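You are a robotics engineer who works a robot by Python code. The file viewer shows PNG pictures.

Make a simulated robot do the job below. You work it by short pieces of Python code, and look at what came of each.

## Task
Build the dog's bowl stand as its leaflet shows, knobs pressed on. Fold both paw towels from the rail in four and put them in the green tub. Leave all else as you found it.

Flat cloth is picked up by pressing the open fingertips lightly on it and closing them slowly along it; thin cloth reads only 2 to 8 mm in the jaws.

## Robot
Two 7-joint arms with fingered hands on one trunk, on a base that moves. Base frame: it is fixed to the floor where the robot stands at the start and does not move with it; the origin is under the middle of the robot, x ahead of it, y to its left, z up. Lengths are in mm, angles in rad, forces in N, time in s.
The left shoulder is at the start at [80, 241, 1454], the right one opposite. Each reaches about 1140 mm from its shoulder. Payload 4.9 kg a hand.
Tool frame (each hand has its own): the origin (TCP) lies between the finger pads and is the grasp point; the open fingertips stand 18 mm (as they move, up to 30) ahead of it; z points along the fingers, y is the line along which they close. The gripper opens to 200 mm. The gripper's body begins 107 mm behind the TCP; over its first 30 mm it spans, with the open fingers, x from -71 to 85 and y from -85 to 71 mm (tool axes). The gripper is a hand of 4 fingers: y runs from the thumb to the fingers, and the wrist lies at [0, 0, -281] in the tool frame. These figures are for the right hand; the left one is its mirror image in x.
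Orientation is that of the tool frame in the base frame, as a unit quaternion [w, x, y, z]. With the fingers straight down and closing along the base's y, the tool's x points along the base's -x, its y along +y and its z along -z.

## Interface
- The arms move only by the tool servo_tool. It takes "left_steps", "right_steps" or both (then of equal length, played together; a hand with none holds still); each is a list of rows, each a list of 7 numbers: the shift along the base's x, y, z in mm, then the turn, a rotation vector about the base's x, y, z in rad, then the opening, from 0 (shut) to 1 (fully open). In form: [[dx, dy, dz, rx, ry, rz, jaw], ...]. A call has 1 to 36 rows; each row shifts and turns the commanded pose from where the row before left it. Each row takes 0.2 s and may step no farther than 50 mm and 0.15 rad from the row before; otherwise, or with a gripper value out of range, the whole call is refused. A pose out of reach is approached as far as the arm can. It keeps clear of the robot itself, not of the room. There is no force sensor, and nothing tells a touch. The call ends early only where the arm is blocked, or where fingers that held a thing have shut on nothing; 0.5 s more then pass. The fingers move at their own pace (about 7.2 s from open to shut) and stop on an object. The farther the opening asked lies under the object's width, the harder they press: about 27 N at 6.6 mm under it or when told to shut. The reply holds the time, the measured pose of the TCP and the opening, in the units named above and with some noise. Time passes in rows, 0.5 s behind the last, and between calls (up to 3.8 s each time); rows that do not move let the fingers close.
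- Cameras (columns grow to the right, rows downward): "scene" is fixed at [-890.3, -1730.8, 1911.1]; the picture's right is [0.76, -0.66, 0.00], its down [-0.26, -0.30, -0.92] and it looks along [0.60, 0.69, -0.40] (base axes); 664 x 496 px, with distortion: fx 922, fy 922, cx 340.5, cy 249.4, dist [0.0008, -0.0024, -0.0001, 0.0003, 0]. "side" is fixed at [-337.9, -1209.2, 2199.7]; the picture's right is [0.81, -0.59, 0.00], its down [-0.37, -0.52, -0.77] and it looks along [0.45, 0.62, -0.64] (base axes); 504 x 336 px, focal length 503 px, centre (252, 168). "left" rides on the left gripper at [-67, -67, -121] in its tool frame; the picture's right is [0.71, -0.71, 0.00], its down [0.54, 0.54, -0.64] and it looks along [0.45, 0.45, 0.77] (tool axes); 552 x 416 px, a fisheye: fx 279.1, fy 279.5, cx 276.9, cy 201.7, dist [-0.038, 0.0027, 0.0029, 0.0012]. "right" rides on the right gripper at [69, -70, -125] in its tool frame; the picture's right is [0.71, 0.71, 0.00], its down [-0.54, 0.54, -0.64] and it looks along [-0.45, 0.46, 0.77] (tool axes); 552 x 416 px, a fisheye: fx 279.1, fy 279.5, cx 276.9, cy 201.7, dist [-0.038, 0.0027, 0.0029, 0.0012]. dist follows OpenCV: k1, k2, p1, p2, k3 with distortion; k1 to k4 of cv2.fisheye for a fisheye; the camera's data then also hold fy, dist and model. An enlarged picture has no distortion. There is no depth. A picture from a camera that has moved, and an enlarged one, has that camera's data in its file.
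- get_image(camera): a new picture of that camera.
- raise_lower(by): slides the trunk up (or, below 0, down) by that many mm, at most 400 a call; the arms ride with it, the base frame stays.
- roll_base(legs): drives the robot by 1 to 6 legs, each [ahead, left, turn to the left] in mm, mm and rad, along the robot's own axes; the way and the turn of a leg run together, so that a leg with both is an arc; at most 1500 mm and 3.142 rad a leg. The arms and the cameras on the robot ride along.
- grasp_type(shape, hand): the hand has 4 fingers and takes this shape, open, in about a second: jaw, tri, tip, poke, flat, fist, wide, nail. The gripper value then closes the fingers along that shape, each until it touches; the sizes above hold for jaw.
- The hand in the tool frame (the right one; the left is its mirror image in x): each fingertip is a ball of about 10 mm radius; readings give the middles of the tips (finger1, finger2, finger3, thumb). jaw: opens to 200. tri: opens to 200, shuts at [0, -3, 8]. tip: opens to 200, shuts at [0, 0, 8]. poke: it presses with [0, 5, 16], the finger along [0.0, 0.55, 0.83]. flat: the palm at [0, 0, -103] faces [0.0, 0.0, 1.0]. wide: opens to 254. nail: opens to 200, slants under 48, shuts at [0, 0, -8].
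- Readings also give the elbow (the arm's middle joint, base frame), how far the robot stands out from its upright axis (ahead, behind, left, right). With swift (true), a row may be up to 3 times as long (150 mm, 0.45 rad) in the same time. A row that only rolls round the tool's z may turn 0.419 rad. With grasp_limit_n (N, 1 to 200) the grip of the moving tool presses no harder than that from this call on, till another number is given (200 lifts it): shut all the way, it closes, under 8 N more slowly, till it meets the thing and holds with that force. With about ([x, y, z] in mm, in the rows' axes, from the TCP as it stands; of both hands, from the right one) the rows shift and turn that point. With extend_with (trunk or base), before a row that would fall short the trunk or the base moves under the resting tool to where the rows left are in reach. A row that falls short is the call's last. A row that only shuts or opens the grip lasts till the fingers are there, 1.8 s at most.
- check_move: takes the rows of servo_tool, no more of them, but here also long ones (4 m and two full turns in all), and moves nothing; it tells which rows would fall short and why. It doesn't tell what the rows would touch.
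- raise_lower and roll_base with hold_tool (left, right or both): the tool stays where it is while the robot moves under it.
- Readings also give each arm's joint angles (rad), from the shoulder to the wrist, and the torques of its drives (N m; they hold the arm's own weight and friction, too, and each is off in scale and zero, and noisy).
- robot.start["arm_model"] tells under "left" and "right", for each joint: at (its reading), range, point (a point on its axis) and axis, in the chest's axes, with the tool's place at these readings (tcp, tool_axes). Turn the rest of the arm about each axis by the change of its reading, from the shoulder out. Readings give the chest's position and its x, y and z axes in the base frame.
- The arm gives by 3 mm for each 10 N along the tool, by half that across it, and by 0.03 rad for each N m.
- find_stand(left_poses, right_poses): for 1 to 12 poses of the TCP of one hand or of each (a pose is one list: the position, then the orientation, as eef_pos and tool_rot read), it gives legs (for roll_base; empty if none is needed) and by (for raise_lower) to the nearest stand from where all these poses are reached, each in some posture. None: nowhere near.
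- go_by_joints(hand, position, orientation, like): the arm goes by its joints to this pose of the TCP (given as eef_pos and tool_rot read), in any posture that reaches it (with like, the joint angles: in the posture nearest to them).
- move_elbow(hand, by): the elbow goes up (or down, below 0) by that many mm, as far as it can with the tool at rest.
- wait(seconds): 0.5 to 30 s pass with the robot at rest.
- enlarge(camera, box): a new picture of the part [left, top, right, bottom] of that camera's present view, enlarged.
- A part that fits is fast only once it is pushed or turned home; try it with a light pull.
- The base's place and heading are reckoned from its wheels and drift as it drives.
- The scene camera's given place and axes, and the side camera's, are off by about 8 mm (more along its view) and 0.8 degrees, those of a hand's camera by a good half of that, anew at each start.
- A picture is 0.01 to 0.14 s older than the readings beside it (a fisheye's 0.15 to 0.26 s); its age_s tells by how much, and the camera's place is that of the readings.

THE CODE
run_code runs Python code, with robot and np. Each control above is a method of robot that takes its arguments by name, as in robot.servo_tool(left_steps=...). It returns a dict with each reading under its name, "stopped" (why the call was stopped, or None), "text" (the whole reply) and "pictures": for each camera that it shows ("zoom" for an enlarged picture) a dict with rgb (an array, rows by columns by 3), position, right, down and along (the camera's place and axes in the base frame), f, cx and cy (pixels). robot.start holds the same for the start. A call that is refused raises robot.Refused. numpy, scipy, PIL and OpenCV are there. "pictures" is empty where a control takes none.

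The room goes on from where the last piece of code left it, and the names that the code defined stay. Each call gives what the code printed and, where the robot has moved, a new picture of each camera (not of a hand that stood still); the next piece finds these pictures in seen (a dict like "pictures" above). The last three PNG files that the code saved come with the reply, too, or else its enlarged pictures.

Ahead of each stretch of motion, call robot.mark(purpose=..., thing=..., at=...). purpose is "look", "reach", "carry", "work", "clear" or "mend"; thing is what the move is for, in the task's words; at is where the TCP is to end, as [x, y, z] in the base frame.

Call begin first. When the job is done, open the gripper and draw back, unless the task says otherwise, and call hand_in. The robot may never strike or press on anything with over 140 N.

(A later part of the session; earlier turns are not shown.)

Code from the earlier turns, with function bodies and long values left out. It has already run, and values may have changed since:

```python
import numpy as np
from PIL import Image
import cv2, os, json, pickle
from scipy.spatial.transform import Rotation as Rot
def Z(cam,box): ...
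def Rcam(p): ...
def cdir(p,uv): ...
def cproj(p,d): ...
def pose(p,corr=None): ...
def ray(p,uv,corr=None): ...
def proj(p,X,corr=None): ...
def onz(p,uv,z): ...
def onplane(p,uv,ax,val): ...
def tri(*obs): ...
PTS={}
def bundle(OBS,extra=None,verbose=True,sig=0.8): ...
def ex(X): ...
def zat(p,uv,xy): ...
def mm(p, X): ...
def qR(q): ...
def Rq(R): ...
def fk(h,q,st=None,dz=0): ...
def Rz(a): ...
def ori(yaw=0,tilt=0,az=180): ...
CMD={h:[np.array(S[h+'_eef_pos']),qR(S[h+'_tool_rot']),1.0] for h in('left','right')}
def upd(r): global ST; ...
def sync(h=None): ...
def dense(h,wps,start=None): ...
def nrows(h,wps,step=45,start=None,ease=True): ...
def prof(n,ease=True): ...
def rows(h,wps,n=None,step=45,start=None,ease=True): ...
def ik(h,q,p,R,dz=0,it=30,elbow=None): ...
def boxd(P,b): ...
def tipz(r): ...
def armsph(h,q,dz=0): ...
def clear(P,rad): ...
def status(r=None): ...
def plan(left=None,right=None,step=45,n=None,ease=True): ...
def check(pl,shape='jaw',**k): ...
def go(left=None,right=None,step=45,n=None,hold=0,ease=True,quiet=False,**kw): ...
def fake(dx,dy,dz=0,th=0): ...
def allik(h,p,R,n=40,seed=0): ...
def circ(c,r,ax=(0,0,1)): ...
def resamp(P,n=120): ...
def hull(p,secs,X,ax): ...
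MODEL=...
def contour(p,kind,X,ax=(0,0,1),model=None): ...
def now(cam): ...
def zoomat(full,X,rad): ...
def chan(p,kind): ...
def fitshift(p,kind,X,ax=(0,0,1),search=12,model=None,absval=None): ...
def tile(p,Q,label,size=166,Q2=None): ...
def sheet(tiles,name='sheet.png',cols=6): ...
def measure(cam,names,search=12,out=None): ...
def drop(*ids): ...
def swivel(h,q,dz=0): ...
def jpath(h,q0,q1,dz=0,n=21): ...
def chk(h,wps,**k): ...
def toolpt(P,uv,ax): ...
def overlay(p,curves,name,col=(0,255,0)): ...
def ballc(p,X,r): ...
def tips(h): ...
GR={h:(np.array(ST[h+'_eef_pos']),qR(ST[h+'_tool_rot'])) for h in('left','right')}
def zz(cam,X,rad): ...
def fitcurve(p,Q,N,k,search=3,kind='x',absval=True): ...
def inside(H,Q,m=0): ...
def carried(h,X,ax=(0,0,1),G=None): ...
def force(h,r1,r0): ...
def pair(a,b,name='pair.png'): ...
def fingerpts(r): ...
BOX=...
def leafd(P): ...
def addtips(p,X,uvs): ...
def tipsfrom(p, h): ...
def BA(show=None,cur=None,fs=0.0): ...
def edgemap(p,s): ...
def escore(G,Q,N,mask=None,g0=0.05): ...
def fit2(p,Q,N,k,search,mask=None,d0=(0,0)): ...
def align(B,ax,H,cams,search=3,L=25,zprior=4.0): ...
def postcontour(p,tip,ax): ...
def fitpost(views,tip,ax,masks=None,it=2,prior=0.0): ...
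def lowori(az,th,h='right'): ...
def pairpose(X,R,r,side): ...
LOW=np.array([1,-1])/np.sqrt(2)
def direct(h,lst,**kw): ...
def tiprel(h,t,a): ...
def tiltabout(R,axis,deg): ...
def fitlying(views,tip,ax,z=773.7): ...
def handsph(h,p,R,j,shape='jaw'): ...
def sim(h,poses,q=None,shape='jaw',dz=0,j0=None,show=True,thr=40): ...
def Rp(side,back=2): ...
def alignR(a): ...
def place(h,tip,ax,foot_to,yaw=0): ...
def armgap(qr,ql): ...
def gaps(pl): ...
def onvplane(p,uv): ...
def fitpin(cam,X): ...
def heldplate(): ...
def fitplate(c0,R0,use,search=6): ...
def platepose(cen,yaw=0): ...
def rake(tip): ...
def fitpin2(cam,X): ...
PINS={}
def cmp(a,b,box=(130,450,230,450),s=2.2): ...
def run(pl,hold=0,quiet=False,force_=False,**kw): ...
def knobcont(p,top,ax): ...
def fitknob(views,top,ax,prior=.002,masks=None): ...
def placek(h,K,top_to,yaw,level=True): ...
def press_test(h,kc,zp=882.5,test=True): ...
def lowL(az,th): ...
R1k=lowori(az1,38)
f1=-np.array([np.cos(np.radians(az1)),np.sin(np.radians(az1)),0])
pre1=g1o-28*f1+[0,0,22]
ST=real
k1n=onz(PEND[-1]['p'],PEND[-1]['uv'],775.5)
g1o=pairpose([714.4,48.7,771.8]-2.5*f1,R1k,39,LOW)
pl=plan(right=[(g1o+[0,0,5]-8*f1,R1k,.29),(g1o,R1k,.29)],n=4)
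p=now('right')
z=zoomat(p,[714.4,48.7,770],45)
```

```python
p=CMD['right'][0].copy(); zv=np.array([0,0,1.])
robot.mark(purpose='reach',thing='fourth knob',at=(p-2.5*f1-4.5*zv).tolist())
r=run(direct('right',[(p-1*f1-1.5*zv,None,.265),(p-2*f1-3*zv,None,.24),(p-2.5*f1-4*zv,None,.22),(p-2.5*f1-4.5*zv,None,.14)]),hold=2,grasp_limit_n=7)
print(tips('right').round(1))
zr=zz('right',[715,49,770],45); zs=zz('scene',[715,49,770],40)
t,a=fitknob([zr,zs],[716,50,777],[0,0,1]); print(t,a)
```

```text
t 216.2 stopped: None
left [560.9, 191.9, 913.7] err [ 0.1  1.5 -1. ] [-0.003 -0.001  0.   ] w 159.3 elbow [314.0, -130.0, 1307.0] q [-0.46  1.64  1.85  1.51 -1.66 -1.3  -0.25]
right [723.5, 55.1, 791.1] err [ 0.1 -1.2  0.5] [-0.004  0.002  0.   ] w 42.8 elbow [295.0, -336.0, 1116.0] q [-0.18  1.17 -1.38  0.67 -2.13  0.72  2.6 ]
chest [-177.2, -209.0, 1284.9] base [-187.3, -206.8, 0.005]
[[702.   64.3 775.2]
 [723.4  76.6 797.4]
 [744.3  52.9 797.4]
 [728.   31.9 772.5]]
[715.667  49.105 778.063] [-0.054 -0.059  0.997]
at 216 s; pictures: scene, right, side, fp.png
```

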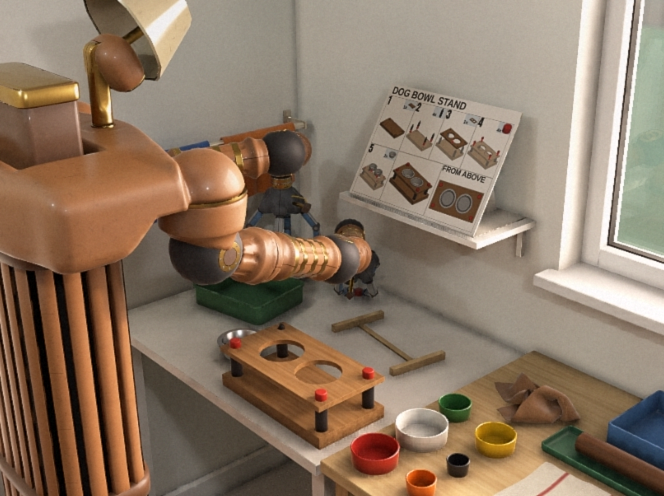

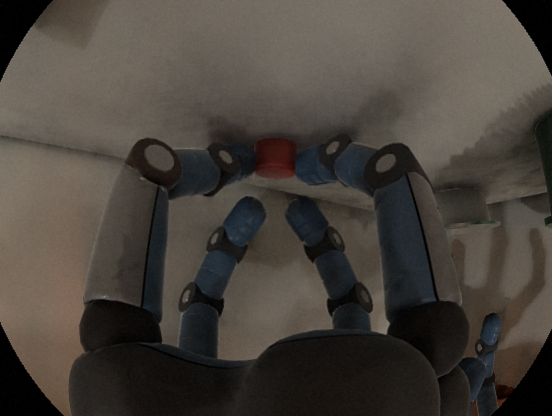

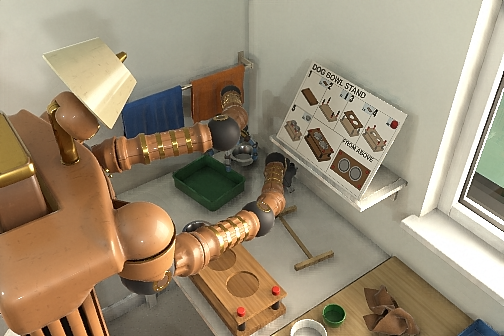

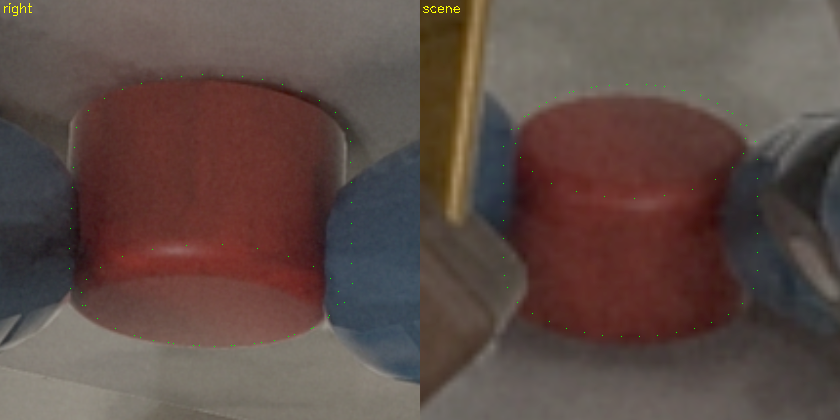

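```python
r=robot.get_image(camera='right'); print(r['text'][:1500])
zr=zz('right',[715,49,770],30); zs=zz('scene',[715,49,770],30)
Image.fromarray(np.hstack([cv2.resize((255*(q['rgb']/255.)**.6).astype(np.uint8),(552,552)) for q in (zr,zs)])).save('a.png')
print(ST['right_fingertips'])
```

```text
taken
[[27.5, 2.0, 6.1], [1.2, 22.1, 3.4], [-21.5, 0.2, 4.0], [-0.1, -29.1, 7.7]]
at 216 s; pictures: a.png
```

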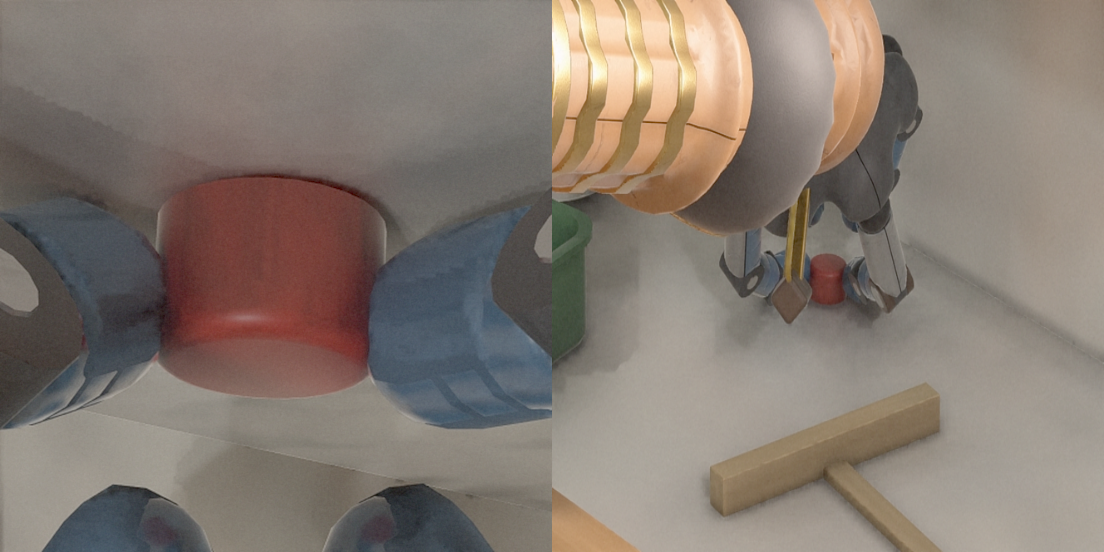

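```python
p=CMD['right'][0].copy()
robot.mark(purpose='carry',thing='fourth knob',at=(p+[-6,-5,24]).tolist())
r=run(direct('right',[(p+[0,0,5],None,.14),(p+[-1,-1,13],None,.14),(p+[-6,-5,24],None,.14)]),hold=1)
print(tips('right').round(1),ST['right_fingertips'])
X=np.array([715.7,49.1,777.5])+[-6,-5,24]
zr=zz('right',X-[0,0,8],35); zs=zz('scene',X-[0,0,8],40); zd=zz('side',X-[0,0,8],40)
t,a=fitknob([zr,zs],X,[0,0,1]); print(t,a)
```

```text
t 217.5 stopped: None
left [561.0, 192.1, 913.6] err [ 0.2  1.7 -1.1] [-0.003 -0.001  0.   ] w 159.3 elbow [314.0, -130.0, 1307.0] q [-0.46  1.64  1.85  1.51 -1.66 -1.3  -0.25]
right [717.9, 50.2, 814.8] err [ 0.5 -1.1  0.2] [-0.004  0.002  0.   ] w 41.2 elbow [303.0, -360.0, 1121.0] q [-0.12  1.18 -1.4   0.8  -2.17  0.78  2.67]
chest [-177.1, -208.9, 1284.9] base [-187.3, -206.8, 0.005]
[[696.6  59.6 797.7]
 [717.8  71.7 821.1]
 [738.7  48.  821.1]
 [722.2  28.  797.1]] [[27.9, 1.7, 7.2], [1.2, 22.1, 3.4], [-21.5, 0.2, 4.0], [-0.2, -27.8, 7.3]]
[711.828  43.045 800.902] [0.047 0.113 0.992]
at 217 s; pictures: scene, right, side, fp.png
```

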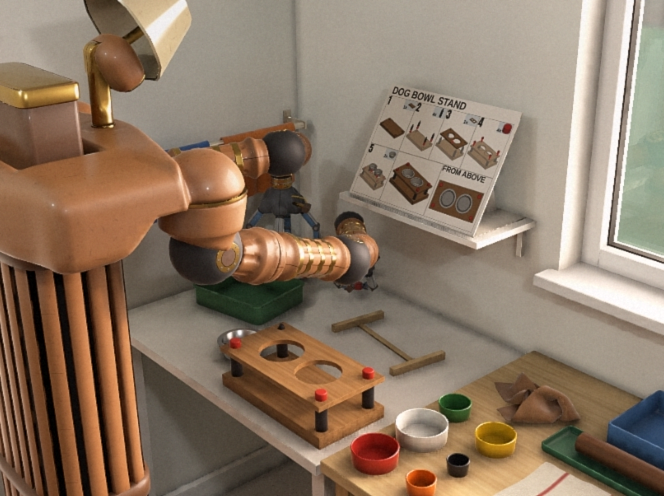

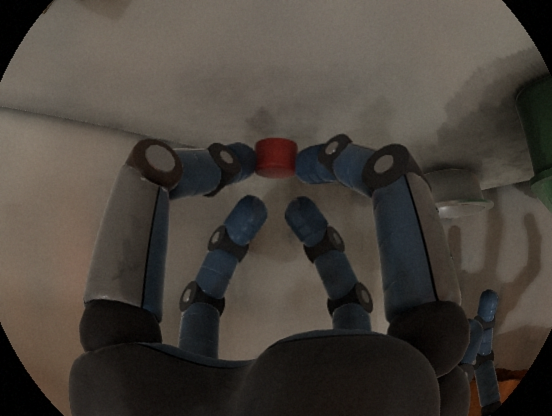

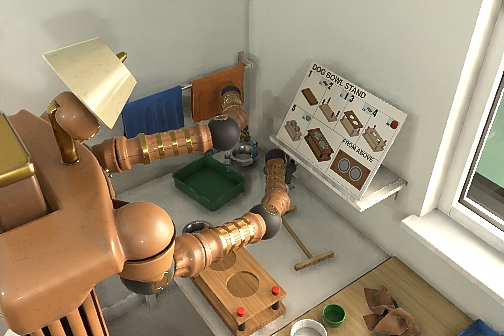

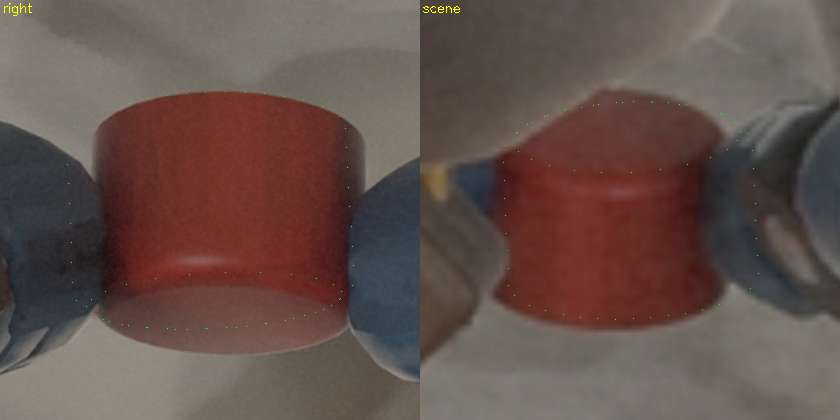

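```python
GR['right']=(np.array(ST['right_eef_pos']),qR(ST['right_tool_rot']))
t,a=fitknob([zr],[710.0,44.2,801.5],[0,0,1],prior=.01); print(t,a)
t,a=fitknob([zr,zs],[710.0,44.2,801.5],[0,0,1],prior=.02); print(t,a)
print(MODEL['k'])
```

```text
[710.686  43.472 802.011] [-0.019 -0.029  0.999]
[710.536  43.403 801.96 ] [-0.015 -0.027  1.   ]
[[(0, 11.8), (-1.2, 13), (-15, 13)]]
at 217 s; pictures: fp.png
```

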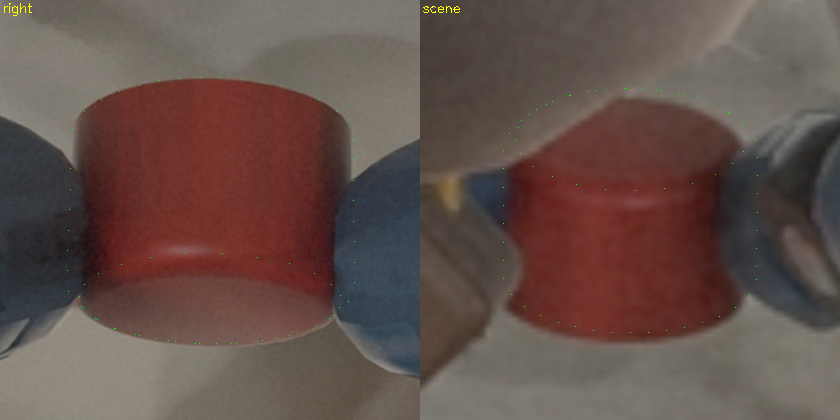

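```python
K=(np.array([710.3,43.7,801.6]),np.array([0,0,1.]))
FL=np.array([301.9,-128.75])
for yaw in (0,20,40,55):
    pe,Re=placek('right',K,(*FL,902),yaw)
    pm,Rm=placek('right',K,(520,-20,900),yaw*.45)
    pn,Rn=placek('right',K,(345,-105,918),yaw*.92)
    p1=CMD['right'][0]+[-35,-12,30]
    pl=plan(right=[(p1,),(pm,Rm),(pn,Rn),(pe,Re)])
    print('yaw',yaw); q=sim('right',pl['right'][1]); gaps(pl)
    for y2 in (yaw-5,45):
        ps=[(pe+(np.r_[FL,912]-pe)*s,Rot.from_rotvec(Rot.from_matrix(ori(y2)@Re.T).as_rotvec()*s).as_matrix()@Re,0) for s in np.linspace(0,1,8)]+[(np.r_[FL,884],ori(y2),0)]
        q2=sim('right',ps,q=q)
```

```text
yaw 0
right 12 rows; ikerr 0.0003 q [ 0.68  0.64 -1.64  2.43 -2.8   1.69  3.  ] elbow [ 126. -583.  925.] 
  hand {'shelf': (17, 0), 'post2': (12, 11), 'top': (23, 11), 'leaflet': (38, 0)} arm {'shelf': (15, 0), 'post3': (64, 10), 'top': (68, 11), 'leaflet': (36, 0)}
arm gap [64, 47, 44, 51, 60, 75, 73, 73, 81, 99, 120, 131]
right 9 rows; ikerr 0.161 q [ 0.25  0.79 -1.25  2.03 -2.24  2.01  3.  ] elbow [ 223. -490.  980.] 
  hand {'post2': (-10, 8), 'top': (1, 8)} arm {'post1': (79, 8), 'post3': (35, 3), 'top': (36, 3)}
right 9 rows; ikerr 0.0001 q [ 0.31  1.36 -1.7   2.03 -1.82  1.54  2.52] elbow [ 325. -541. 1189.] 
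  hand {'post2': (-10, 8), 'top': (1, 8)} arm {'post3': (65, 0), 'top': (68, 0)}
yaw 20
right 12 rows; ikerr 0.0003 q [ 0.76  0.92 -1.71  2.39 -2.45  1.36  2.85] elbow [ 180. -660. 1011.] 
  hand {'shelf': (17, 0), 'post2': (12, 11), 'top': (23, 11), 'leaflet': (38, 0)} arm {'shelf': (15, 0), 'leaflet': (36, 0)}
arm gap [64, 46, 45, 54, 64, 87, 82, 81, 91, 112, 134, 146]
right 9 rows; ikerr 0.0 q [ 0.32  1.05 -1.48  2.03 -2.02  1.86  2.93] elbow [ 279. -529. 1066.] 
  hand {'post2': (-10, 8), 'top': (1, 8)} arm {}
right 9 rows; ikerr 0.0001 q [ 0.28  1.51 -1.8   2.03 -1.73  1.39  2.55] elbow [ 336. -533. 1248.] 
  hand {'post2': (-10, 8), 'top': (1, 8)} arm {}
yaw 40
right 13 rows; ikerr 0.0002 q [ 0.73  1.29 -1.82  2.29 -2.1   0.93  2.61] elbow [ 243. -701. 1154.] 
  hand {'shelf': (18, 0), 'post2': (12, 12), 'top': (23, 12), 'leaflet': (39, 0)} arm {'shelf': (15, 0), 'leaflet': (36, 0)}
arm gap [65, 49, 44, 56, 62, 84, 100, 95, 95, 103, 117, 137, 147]
right 9 rows; ikerr 0.0 q [ 0.3   1.44 -1.75  2.03 -1.77  1.46  2.71] elbow [ 331. -538. 1220.] 
  hand {'post2': (-10, 8), 'top': (1, 8)} arm {}
right 9 rows; ikerr 0.0 q [ 0.27  1.55 -1.83  2.03 -1.71  1.34  2.56] elbow [ 338. -528. 1266.] 
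  hand {'post2': (-10, 8), 'top': (1, 8)} arm {}
yaw 55
right 13 rows; ikerr 0.0003 q [ 0.69  1.41 -1.84  2.19 -1.77  0.79  2.2 ] elbow [ 261. -696. 1203.] 
  hand {'shelf': (18, 0), 'post2': (12, 12), 'top': (23, 12), 'leaflet': (39, 0)} arm {'shelf': (15, 0), 'leaflet': (36, 0)}
arm gap [65, 48, 45, 57, 66, 88, 105, 109, 107, 111, 120, 136, 144]
right 9 rows; ikerr 0.0 q [ 0.25  1.61 -1.88  2.03 -1.67  1.27  2.48] elbow [ 339. -521. 1292.] 
  hand {'post2': (-10, 8), 'top': (1, 8)} arm {}
right 9 rows; ikerr 0.0 q [ 0.26  1.59 -1.86  2.03 -1.68  1.3   2.56] elbow [ 339. -523. 1284.] 
  hand {'post2': (-10, 8), 'top': (1, 8)} arm {}
at 217 s; pictures: none, as the robot has not moved
```

```python
yaw=45
pe,Re=placek('right',K,(*FL,902),yaw)
pm,Rm=placek('right',K,(520,-25,868),yaw*.45)
pn,Rn=placek('right',K,(355,-105,918),yaw*.92)
p1=CMD['right'][0]+[-50,-14,10]
pl=plan(right=[(p1,),(pm,Rm),(pn,Rn),(pe,Re)],n=14)
q=sim('right',pl['right'][1]); gaps(pl)
robot.mark(purpose='carry',thing='fourth knob',at=pe.tolist())
run(pl,hold=1)
print(ST['right_fingertips'])
X,ax=carried('right',K[0]); print(X,ax)
zr=zz('right',X-[0,0,15],40); zs=zz('scene',X-[0,0,15],40); zd=zz('side',X-[0,0,15],40)
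t,a=fitknob([zr,zs],X,ax,prior=.02); print(t,a)
obs=[];tl=[]
for c in('right','scene','side'):
    o=fitpin2(c,PINS['FL'])
    if o: print(c,onz(o[0],o[1],875.9).round(1),round(o[2],2)); obs.append((o[0],o[1])); tl.append(o[3])
sheet(tl,'a.png')
```

```text
right 14 rows; ikerr 0.0002 q [ 0.69  1.41 -1.86  2.26 -1.99  0.8   2.53] elbow [ 259. -698. 1203.] 
  hand {'shelf': (29, 0), 'table': (30, 0), 'post2': (12, 13), 'top': (23, 13)} arm {'shelf': (26, 0), 'leaflet': (47, 0)}
arm gap [67, 58, 56, 74, 77, 88, 109, 121, 112, 108, 112, 123, 138, 146]
t 221.4 stopped: None
left [560.9, 190.6, 914.2] err [ 0.1  0.2 -0.5] [0. 0. 0.] w 159.3 elbow [314.0, -130.0, 1306.0] q [-0.45  1.64  1.85  1.51 -1.66 -1.3  -0.25]
right [302.9, -119.0, 915.7] err [ 0.2 -0.2  0.5] [-0.004  0.001 -0.004] w 40.6 elbow [230.0, -700.0, 1118.0] q [ 0.74  1.21 -1.76  2.26 -2.02  1.01  2.42]
chest [-178.3, -210.8, 1284.9] base [-187.3, -206.8, 0.005]
[[27.9, 1.7, 7.2], [1.2, 22.1, 3.4], [-21.5, 0.2, 4.0], [-0.2, -27.8, 7.3]]
[ 302.069 -129.017  902.539] [0.001 0.004 1.   ]
[ 301.853 -128.714  902.515] [ 0.002 -0.035  0.999]
right [ 301.9 -127.4  875.9] 0.85
scene [ 301.1 -129.4  875.9] 0.83
side [ 302.5 -122.5  875.9] 0.76
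at 221 s; pictures: scene, right, side, fp.png, a.png
```

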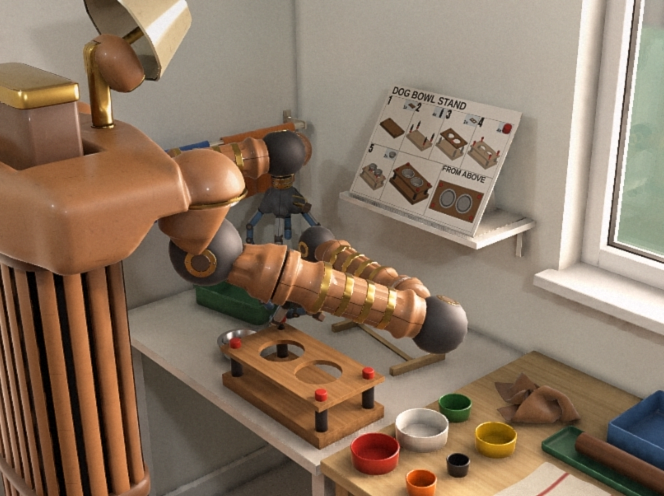

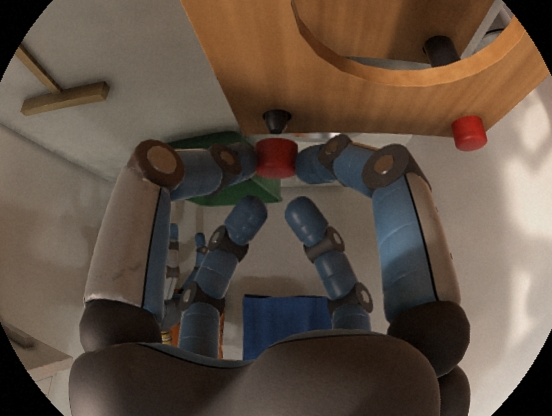

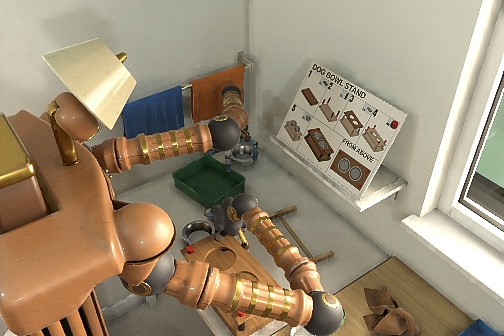

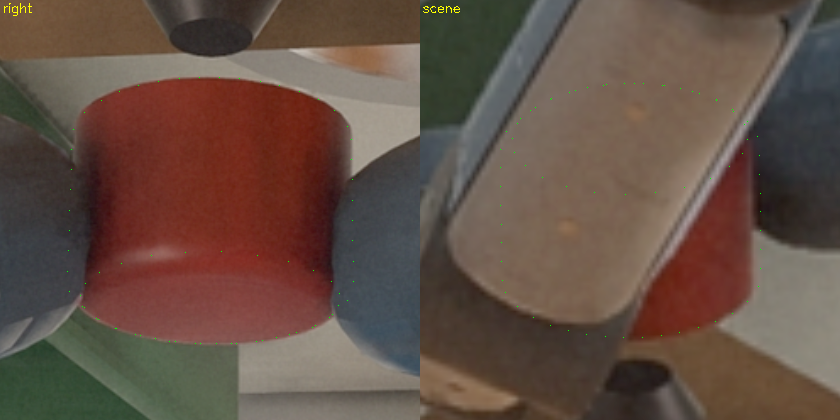

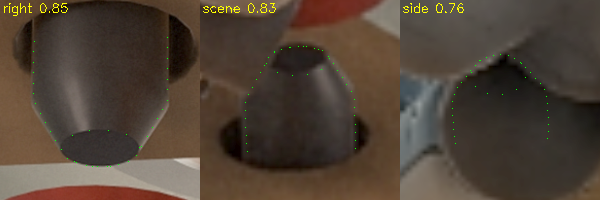

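```python
p=CMD['right'][0].copy(); r0=dict(ST)
robot.mark(purpose='carry',thing='fourth knob',at=(p+[0,.2,-18.5]).tolist())
r=run(direct('right',[(p+[0,.2,-d],None,.14) for d in(4,9,13,16.5,18.8)]),hold=1)
print(force('right',r,r0).round(1),ST['right_fingertips'])
X,ax=carried('right',K[0]); print(X,ax)
zr=zz('right',X-[0,0,10],40); zs=zz('scene',X-[0,0,10],40)
t,a=fitknob([zr],X,ax,prior=.02); print(t,a)
Image.fromarray(np.hstack([cv2.resize((255*(q['rgb']/255.)**.7).astype(np.uint8),(552,552)) for q in (zr,zs)])).save('a.png')
```

```text
t 222.7 stopped: None
left [560.8, 190.6, 914.3] err [ 0.   0.2 -0.4] [0. 0. 0.] w 159.3 elbow [314.0, -130.0, 1306.0] q [-0.45  1.64  1.85  1.51 -1.66 -1.3  -0.25]
right [302.8, -119.5, 896.5] err [ 0.1 -0.9  0.1] [-0.004  0.001 -0.004] w 40.6 elbow [224.0, -700.0, 1107.0] q [ 0.74  1.18 -1.79  2.24 -2.05  1.    2.41]
chest [-178.3, -210.9, 1284.9] base [-187.3, -206.8, 0.005]
[ 1.5 -0.3  0. ] [[27.9, 1.7, 7.2], [1.2, 22.1, 3.4], [-21.5, 0.2, 4.0], [-0.2, -27.8, 7.3]]
[ 301.969 -129.517  883.339] [0.001 0.004 1.   ]
[ 301.747 -129.765  883.596] [ 0.012 -0.039  0.999]
at 223 s; pictures: scene, right, side, fp.png, a.png
```

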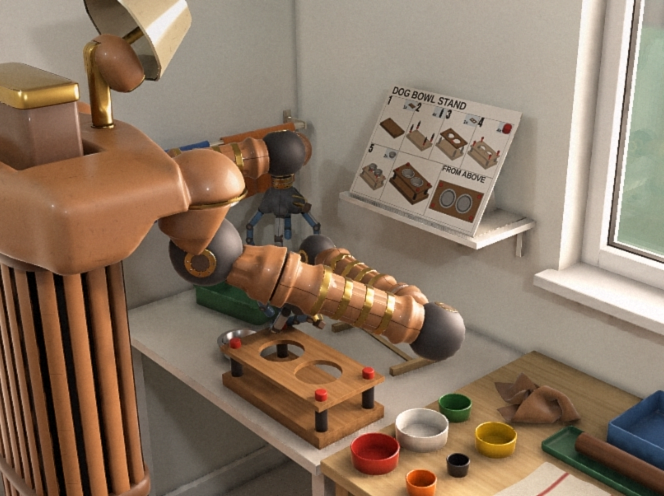

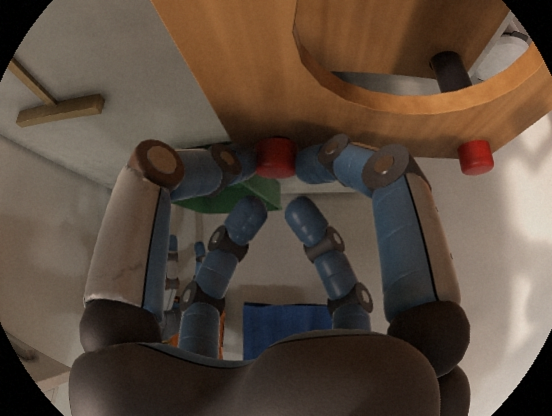

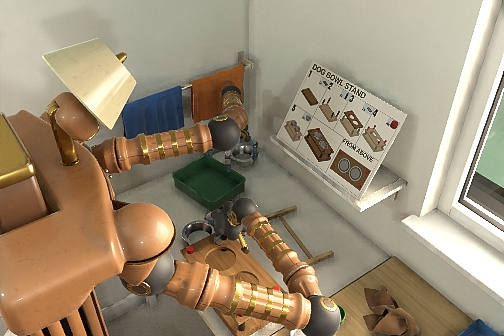

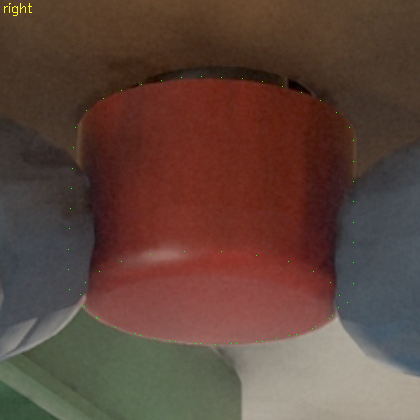

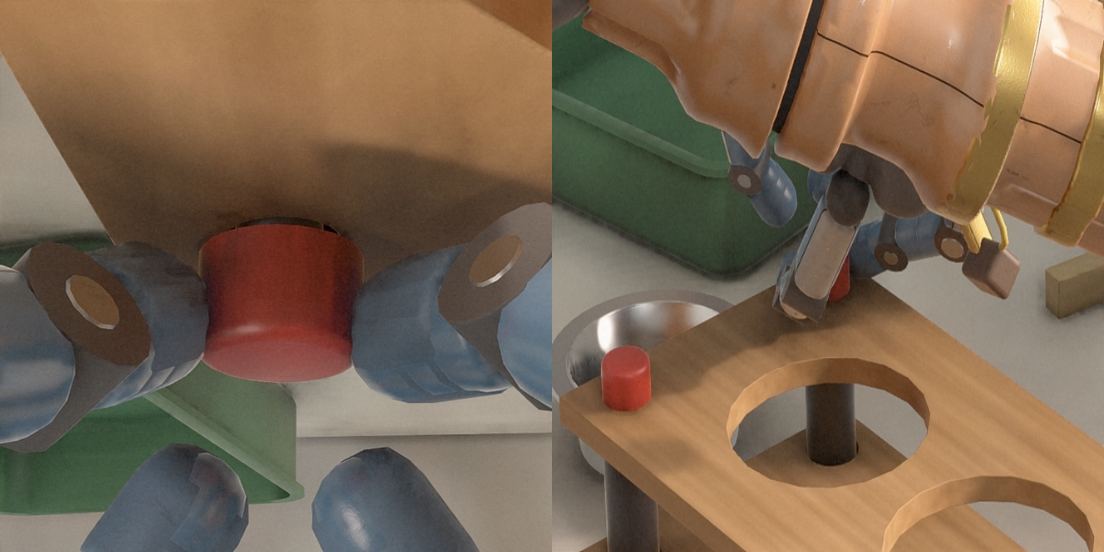

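```python
p=CMD['right'][0].copy(); R0=CMD['right'][1]; kc=np.array([301.8,-128.9])
robot.mark(purpose='clear',thing='fourth knob',at=(p+[0,0,25]).tolist())
run(direct('right',[(p+[0,0,2],None,.27),(p+[0,0,4],None,.27),(p+[0,0,14],None,.27)]),quiet=True,grasp_limit_n=200)
robot.mark(purpose='reach',thing='fourth knob, to press it home',at=[*kc,912])
Rh=Rot.from_rotvec(Rot.from_matrix(ori(45)@R0.T).as_rotvec()*.45).as_matrix()@R0
pl=plan(right=[(p+[0,-2,28],Rh,.1),((*kc,912),ori(45),0)],n=7)
sim('right',pl['right'][1]); gaps(pl)
run(pl,hold=1)
X=np.r_[kc,883.5]
zr=zz('right',X-[0,0,8],40); zs=zz('scene',X-[0,0,8],40)
t,a=fitknob([zr,zs],X,[0,0,1],prior=.01); print(t,a)
```

```text
right 7 rows; ikerr 0.0 q [ 0.29  1.47 -1.71  2.04 -1.73  1.49  2.54] elbow [ 332. -538. 1233.] 
  hand {'post2': (11, 0), 'top': (21, 0)} arm {}
arm gap [129, 93, 62, 38, 24, 22, 24]
t 225.9 stopped: None
left [560.8, 191.2, 914.1] err [ 0.   0.8 -0.6] [0. 0. 0.] w 159.3 elbow [314.0, -130.0, 1306.0] q [-0.45  1.64  1.85  1.51 -1.66 -1.3  -0.25]
right [302.1, -129.7, 912.2] err [ 0.3 -0.8  0.2] [-0.004  0.     0.   ] w 0.0 elbow [333.0, -539.0, 1241.0] q [ 0.29  1.49 -1.72  2.04 -1.72  1.48  2.55]
chest [-178.0, -210.0, 1284.3] base [-187.3, -206.8, 0.005]
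[ 301.971 -128.179  882.477] [-0.053 -0.039  0.998]
at 226 s; pictures: scene, right, side, fp.png
```

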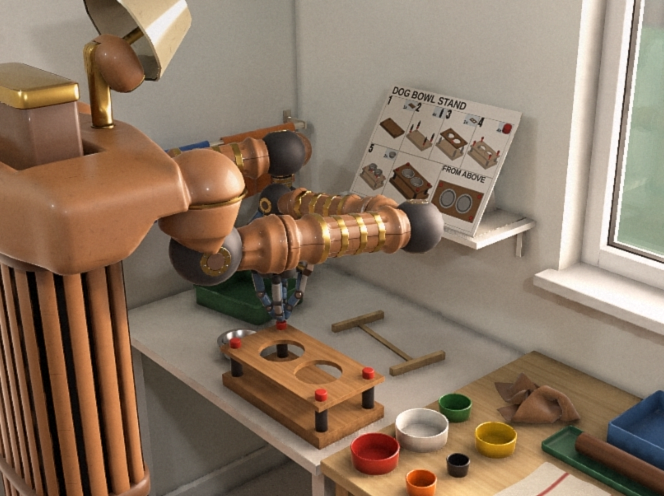

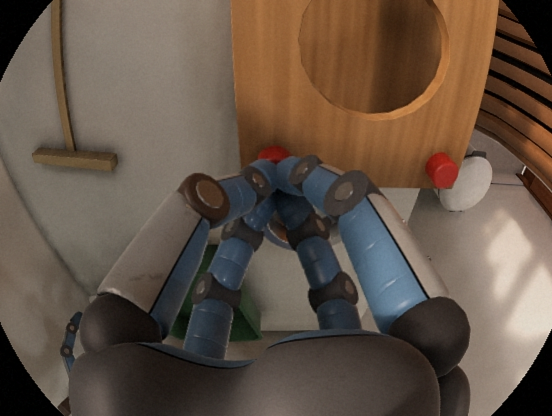

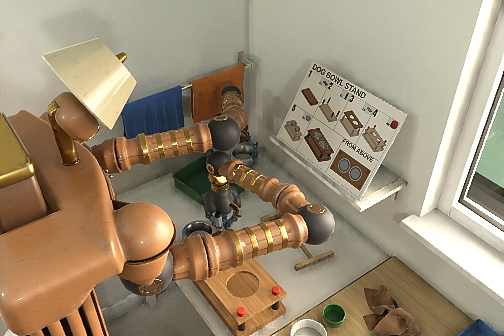

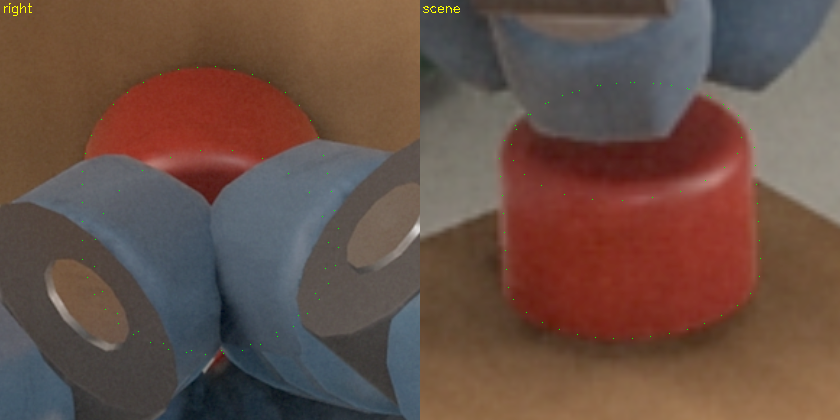

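```python
kc=np.array([301.8,-128.3])
robot.mark(purpose='work',thing='press the fourth knob home',at=[*kc,884])
press_test('right',kc,zp=884)
status()
```

```text
press [-2.   0.5 46. ] [302.4, -126.7, 902.3]
w 21.4
pull [ 0.5 -1.3 -0.3] [302.1, -128.7, 889.0]
t 233.0 stopped: None
left [560.9, 191.2, 914.0] err [ 0.1  0.8 -0.7] [0. 0. 0.] w 159.3 elbow [314.0, -130.0, 1306.0] q [-0.45  1.64  1.85  1.51 -1.66 -1.3  -0.25]
right [302.1, -128.7, 889.0] err [ 0.3 -0.4  0. ] [-0.002 -0.001  0.002] w 20.5 elbow [332.0, -538.0, 1229.0] q [ 0.29  1.46 -1.76  2.02 -1.76  1.46  2.54]
chest [-177.7, -209.9, 1284.3] base [-187.3, -206.8, 0.005]
at 233 s; pictures: scene, right, side, b.png
```

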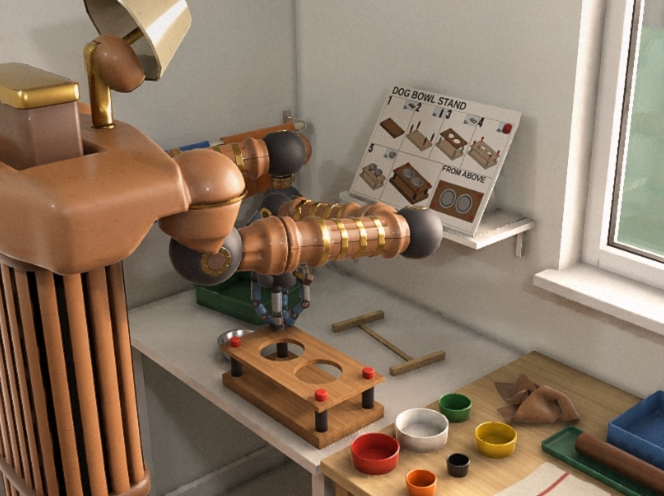

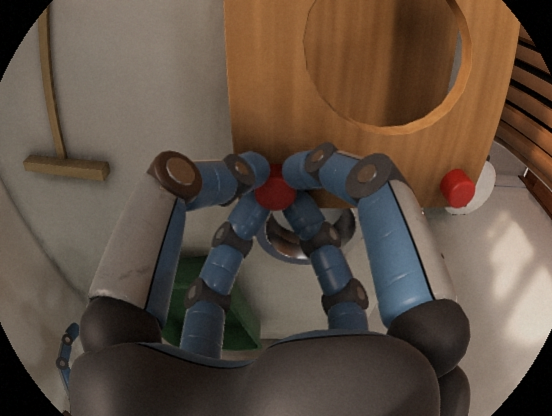

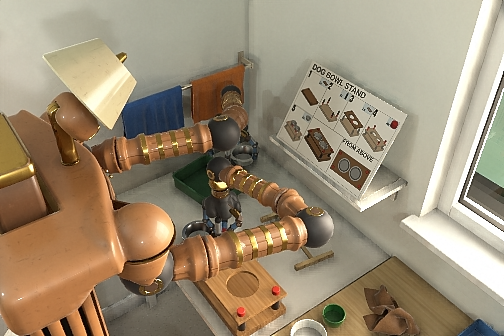

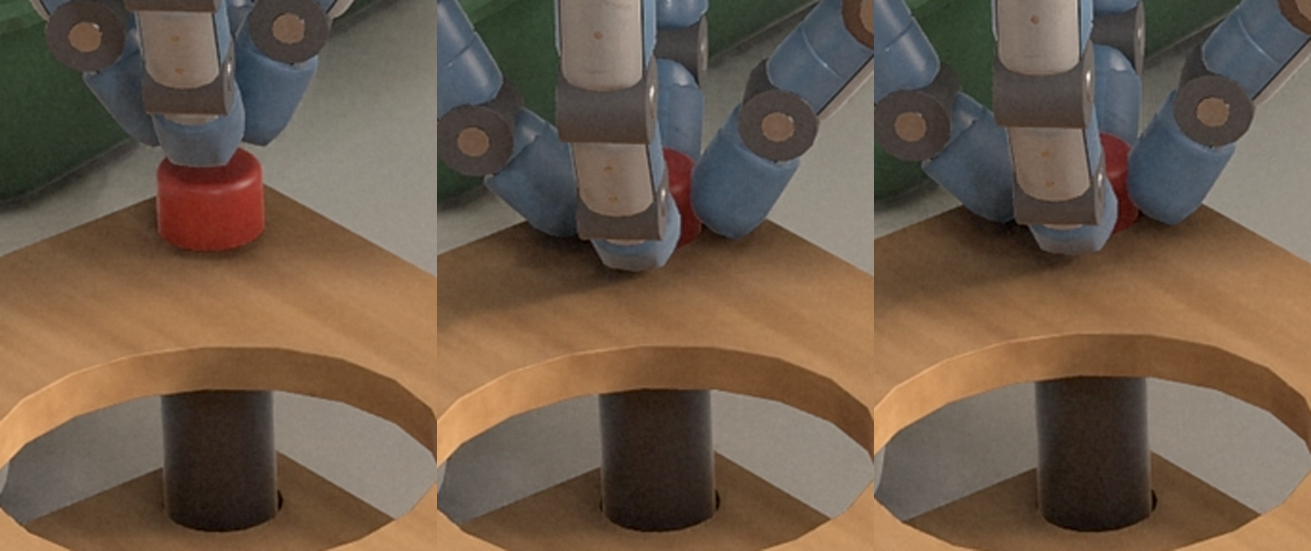

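```python
robot.mark(purpose='clear',thing='fourth knob',at=[*kc,905])
run(direct('right',[((*kc,886.5),None,0),((*kc,883.8),None,0),((*kc,885),None,.23),((*kc,893),None,.23),((*kc,905),None,.3)]),hold=0)
print({k:v.round(1) for k,v in PTS.items()}); print(MODEL['w'],MODEL['H']); print(BOX)
tl=[]
for c in('left','side','right','scene'):
    tl+=measure(c,[n for n in PTS if n.startswith('w')])
sheet(tl,'a.png',cols=4)
p=now('left'); Image.fromarray((255*(p['rgb']/255.)**.7).astype(np.uint8)).save('left.png')
```

```text
t 234.6 stopped: None
left [561.0, 191.2, 913.8] err [ 0.2  0.8 -0.9] [0. 0. 0.] w 159.3 elbow [314.0, -130.0, 1306.0] q [-0.45  1.64  1.85  1.51 -1.66 -1.3  -0.25]
right [302.6, -129.2, 905.6] err [ 0.8 -0.9  0.6] [-0.002 -0.001  0.002] w 58.3 elbow [333.0, -539.0, 1238.0] q [ 0.29  1.48 -1.73  2.03 -1.73  1.47  2.54]
chest [-177.8, -209.9, 1284.3] base [-187.3, -206.8, 0.005]
{'bNL': array([ 165.6, -128.9,  790. ]), 'bFL': array([ 301.7, -128.9,  789.9]), 'bNR': array([ 165.9, -439.2,  790. ]), 'bFR': array([ 302.1, -439.1,  789.8]), 'tNL': array([526.1, -57.5, 791.7]), 'tFL': array([660.5, -79.1, 791.6]), 'tNR': array([ 477.2, -363.7,  791.7]), 'tFR': array([ 611.4, -385.4,  791.7]), 'k1': array([713.3,  48. , 775.5]), 'k2': array([ 420.8, -250.2,  775.5]), 'k3': array([ 738.9, -340.1,  775.5]), 'k4': array([274.5, 129.2, 775.5]), 'p1': array([209. , 158.9, 868.3]), 'p2': array([ 392.6, -387.1,  868.1]), 'p3': array([ 749.8, -209.9,  868.2]), 'p4': array([ 747.2, -444.7,  868.1]), 'tcNL': array([504.5, -28.2, 791.5]), 'bcFL': array([ 328. , -105.3,  789.8]), 'bcNL': array([ 138.5, -105.1,  789.7]), 'HL': array([ 579.3, -156.2,  791.7]), 'HR': array([ 558.4, -286.7,  791.7])}
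[[(0, 62.6), (-3, 62.6)]] [[(0, 52.4)]]
{'shelf': ([589, -486, 1100.5], [805, -13, 1117]), 'wallx': ([799, -2000, 0], [900, 2000, 3000]), 'wally': ([-2000, 410, 0], [900, 600, 3000]), 'table': ([92, -1200, 700], [800, 420, 760.0]), 'rail': ([110, 320, 1015], [750, 370, 1218]), 'sill': ([752, -1500, 970], [810, -522, 1015]), 'tub': ([330, 83, 760.0], [385, 330, 816]), 'bracket': ([775, -465, 1000], [805, -425, 1100]), 'plate': ([470, -362, 760.0], [670, -80, 780]), 'board': ([138, -464, 758.8], [329, -103, 790]), 'post1': ([288, -452, 758.8], [316, -424, 876]), 'post2': ([288, -143, 760.0], [316, -115, 876]), 'gbowl': ([378, -630, 760.0], [470, -537, 816]), 'rag': ([590, -800, 760.0], [720, -570, 835]), 'post3': ([152, -454, 760.0], [180, -425, 876]), 'post4': ([152, -143, 760.0], [180, -115, 876]), 'top': ([139, -465, 852], [329, -103, 864.5]), 'tub2': ([370, 118, 760.0], [573, 362, 816]), 'tub3': ([372, 84, 760.0], [470, 130, 816])}
at 235 s; pictures: scene, right, side, left.png
```

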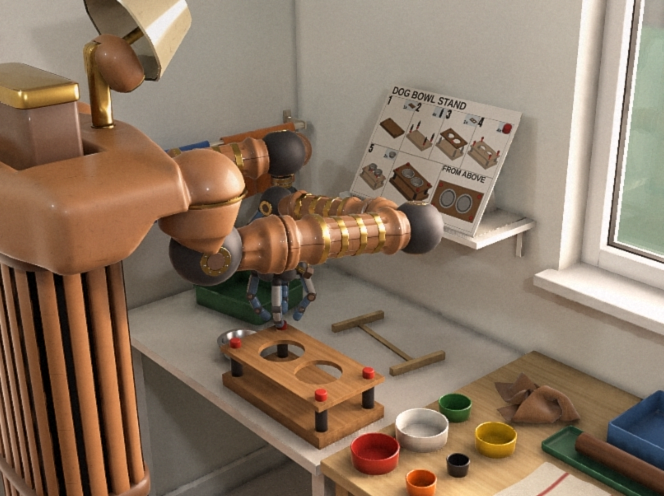

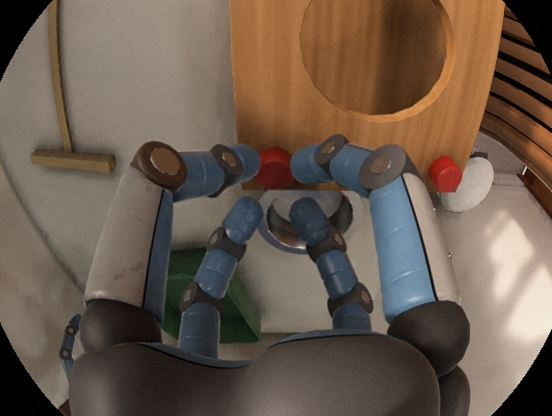

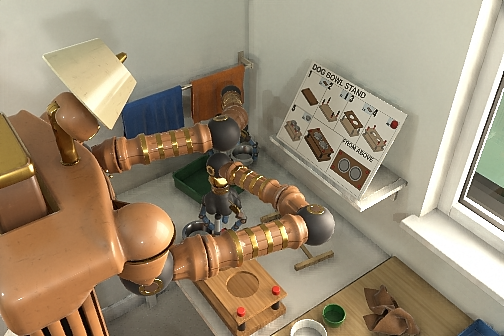

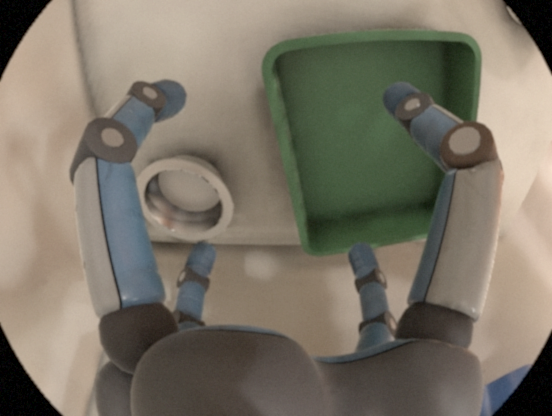

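```python
PTS['w1']=np.array([257,-16,805.]); PTS['w2']=np.array([675,293,805.])
tl=[]
for c,n in(('left','w2'),('side','w2'),('right','w1'),('side','w1'),('scene','w1')):
    z=zz(c,PTS[n],85)
    uv,s,Q,d=fitshift(z,'w',PTS[n],search=10); print(c,n,onz(z,uv,805).round(1),round(s,2)); tl.append(tile(z,Q,c+n,330))
sheet(tl,'a.png',cols=3)
z=Z('scene',[345,75,525,245]); Image.fromarray(z['rgb']).save('b.png')
```

```text
left w2 [679.5 287.3 805. ] 0.21
side w2 [676.3 278.4 805. ] 0.28
right w1 [263.6 -17.1 805. ] 0.22
side w1 [260.6 -15.5 805. ] 0.22
scene w1 [259.8 -17.2 805. ] 0.21
at 235 s; pictures: a.png, b.png
```

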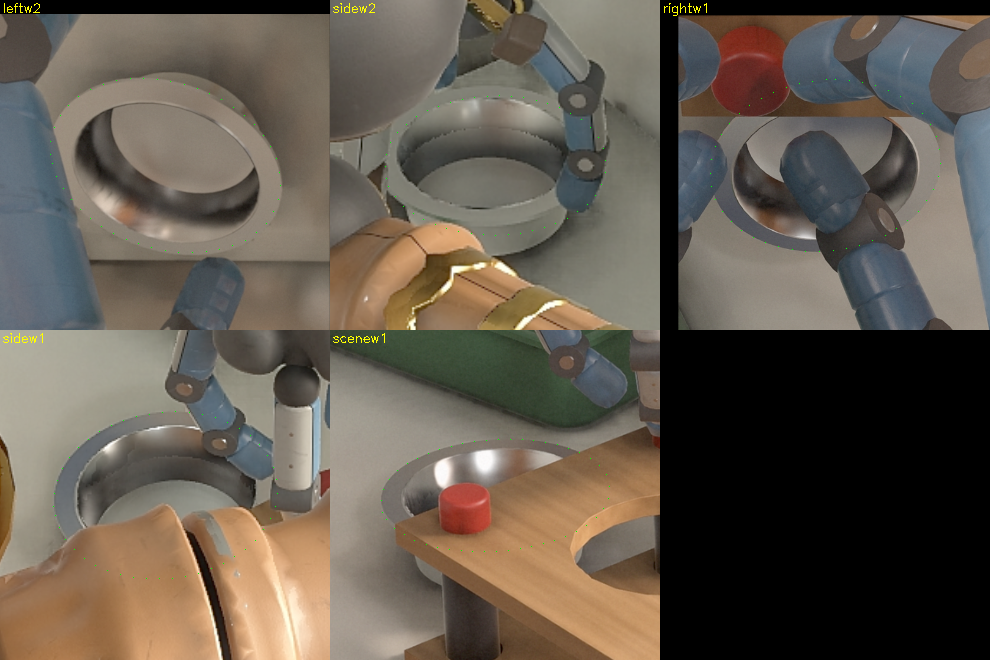

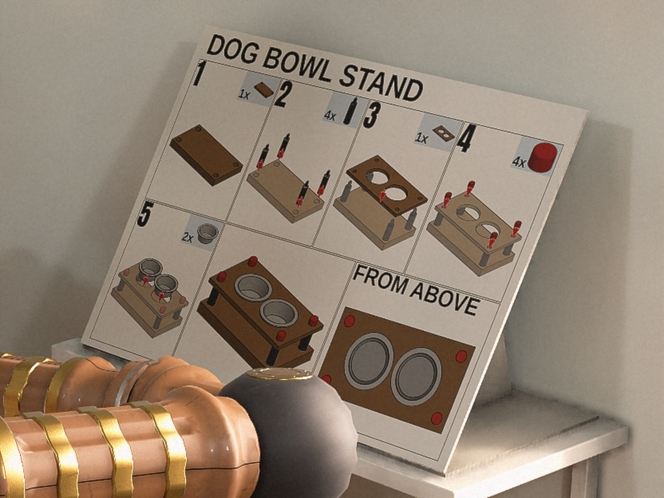

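```python
W1=np.array([261,-16.5]); W2=np.array([679,287.])
HLc=np.array([233.8,-217.9]); HRc=np.array([233.8,-350.1])
RL2=ori(-45,4,255); RR1=ori(45)
gL=np.r_[W2,799.5]-RL2@[0,0,8]; gR=np.r_[W1,808.5]
plA=plan(left=[((650,262,868),RL2,.82),(gL+[-2,-2,42],RL2,.82)],right=[((296,-105,912),RR1,.5),((268,-35,900),RR1,.76),((*W1,862),RR1,.76)],n=9)
check(plA); gaps(plA)
print([ (np.array(p[0]).round(),round(p[2],2)) for p in plA['right'][1]])
ql=sim('left',plA['left'][1]+[(gL,RL2,.82)],j0=.82); qr=sim('right',plA['right'][1]+[(gR,RR1,.76)],j0=.76); print(armgap(qr,ql))
for z in(808,860,900,945):
    qq=ik('right',qr,np.r_[W1,z],RR1)[0]
    for pl_ in ((679,287,808),(660,250,870),(620,180,900),(560,100,940)):
        print(z,pl_,round(armgap(qq,ik('left',ql,np.array(pl_),RL2)[0])),end=' | ')
    print()
```

```text
left 9 rows; ikerr 0.0 q [-0.1   1.48  1.82  0.84 -1.71 -1.26  0.06] elbow [ 342.   30. 1230.] 
  hand {'rail': (7, 8), 'tub2': (28, 6)} arm {'rail': (13, 8)}
right 9 rows; ikerr 0.0001 q [ 0.02  1.39 -1.74  1.86 -1.79  1.46  2.65] elbow [ 335. -418. 1199.] 
  hand {'post2': (16, 3), 'post4': (32, 8), 'top': (15, 8)} arm {}
every row is in reach
left fingertips at the last pose, as now bent (base frame): [[740.0, 221.0, 837.0], [740.0, 348.0, 846.0], [613.0, 348.0, 843.0], [613.0, 221.0, 835.0]]
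right fingertips at the last pose, as now bent (base frame): [[235.0, -43.0, 854.0], [234.0, 10.0, 854.0], [288.0, 10.0, 854.0], [288.0, -44.0, 854.0]]
arm gap [24, 11, 2, -4, -8, -7, 3, 14, 20]
[(array([ 300., -120.,  909.]), 0.5), (array([ 295., -102.,  912.]), 0.76), (array([288., -84., 911.]), 0.76), (array([281., -66., 909.]), 0.76), (array([274., -49., 905.]), 0.76), (array([267., -32., 898.]), 0.76), (array([263., -23., 882.]), 0.76), (array([262., -18., 868.]), 0.76), (array([261., -17., 862.]), 0.76)]
left 10 rows; ikerr 0.0001 q [-0.06  1.42  1.83  0.75 -1.7  -1.23  0.1 ] elbow [ 338.   48. 1204.] 
  hand {'table': (23, 9), 'rail': (7, 8), 'tub2': (28, 6)} arm {'rail': (11, 9)}
right 10 rows; ikerr 0.0001 q [ 0.02  1.33 -1.8   1.81 -1.86  1.41  2.63] elbow [ 328. -415. 1169.] 
  hand {'table': (30, 9), 'tub': (29, 9), 'board': (17, 9), 'post2': (18, 4), 'post4': (26, 5), 'top': (11, 6)} arm {}
51.91670060219204
808 (679, 287, 808) 53 | 808 (660, 250, 870) 74 | 808 (620, 180, 900) 83 | 808 (560, 100, 940) 95 | 
860 (679, 287, 808) 11 | 860 (660, 250, 870) 27 | 860 (620, 180, 900) 40 | 860 (560, 100, 940) 61 | 
900 (679, 287, 808) -14 | 900 (660, 250, 870) -11 | 900 (620, 180, 900) 4 | 900 (560, 100, 940) 31 | 
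945 (679, 287, 808) -25 | 945 (660, 250, 870) -53 | 945 (620, 180, 900) -37 | 945 (560, 100, 940) -5 |
at 235 s; pictures: scene, side
```

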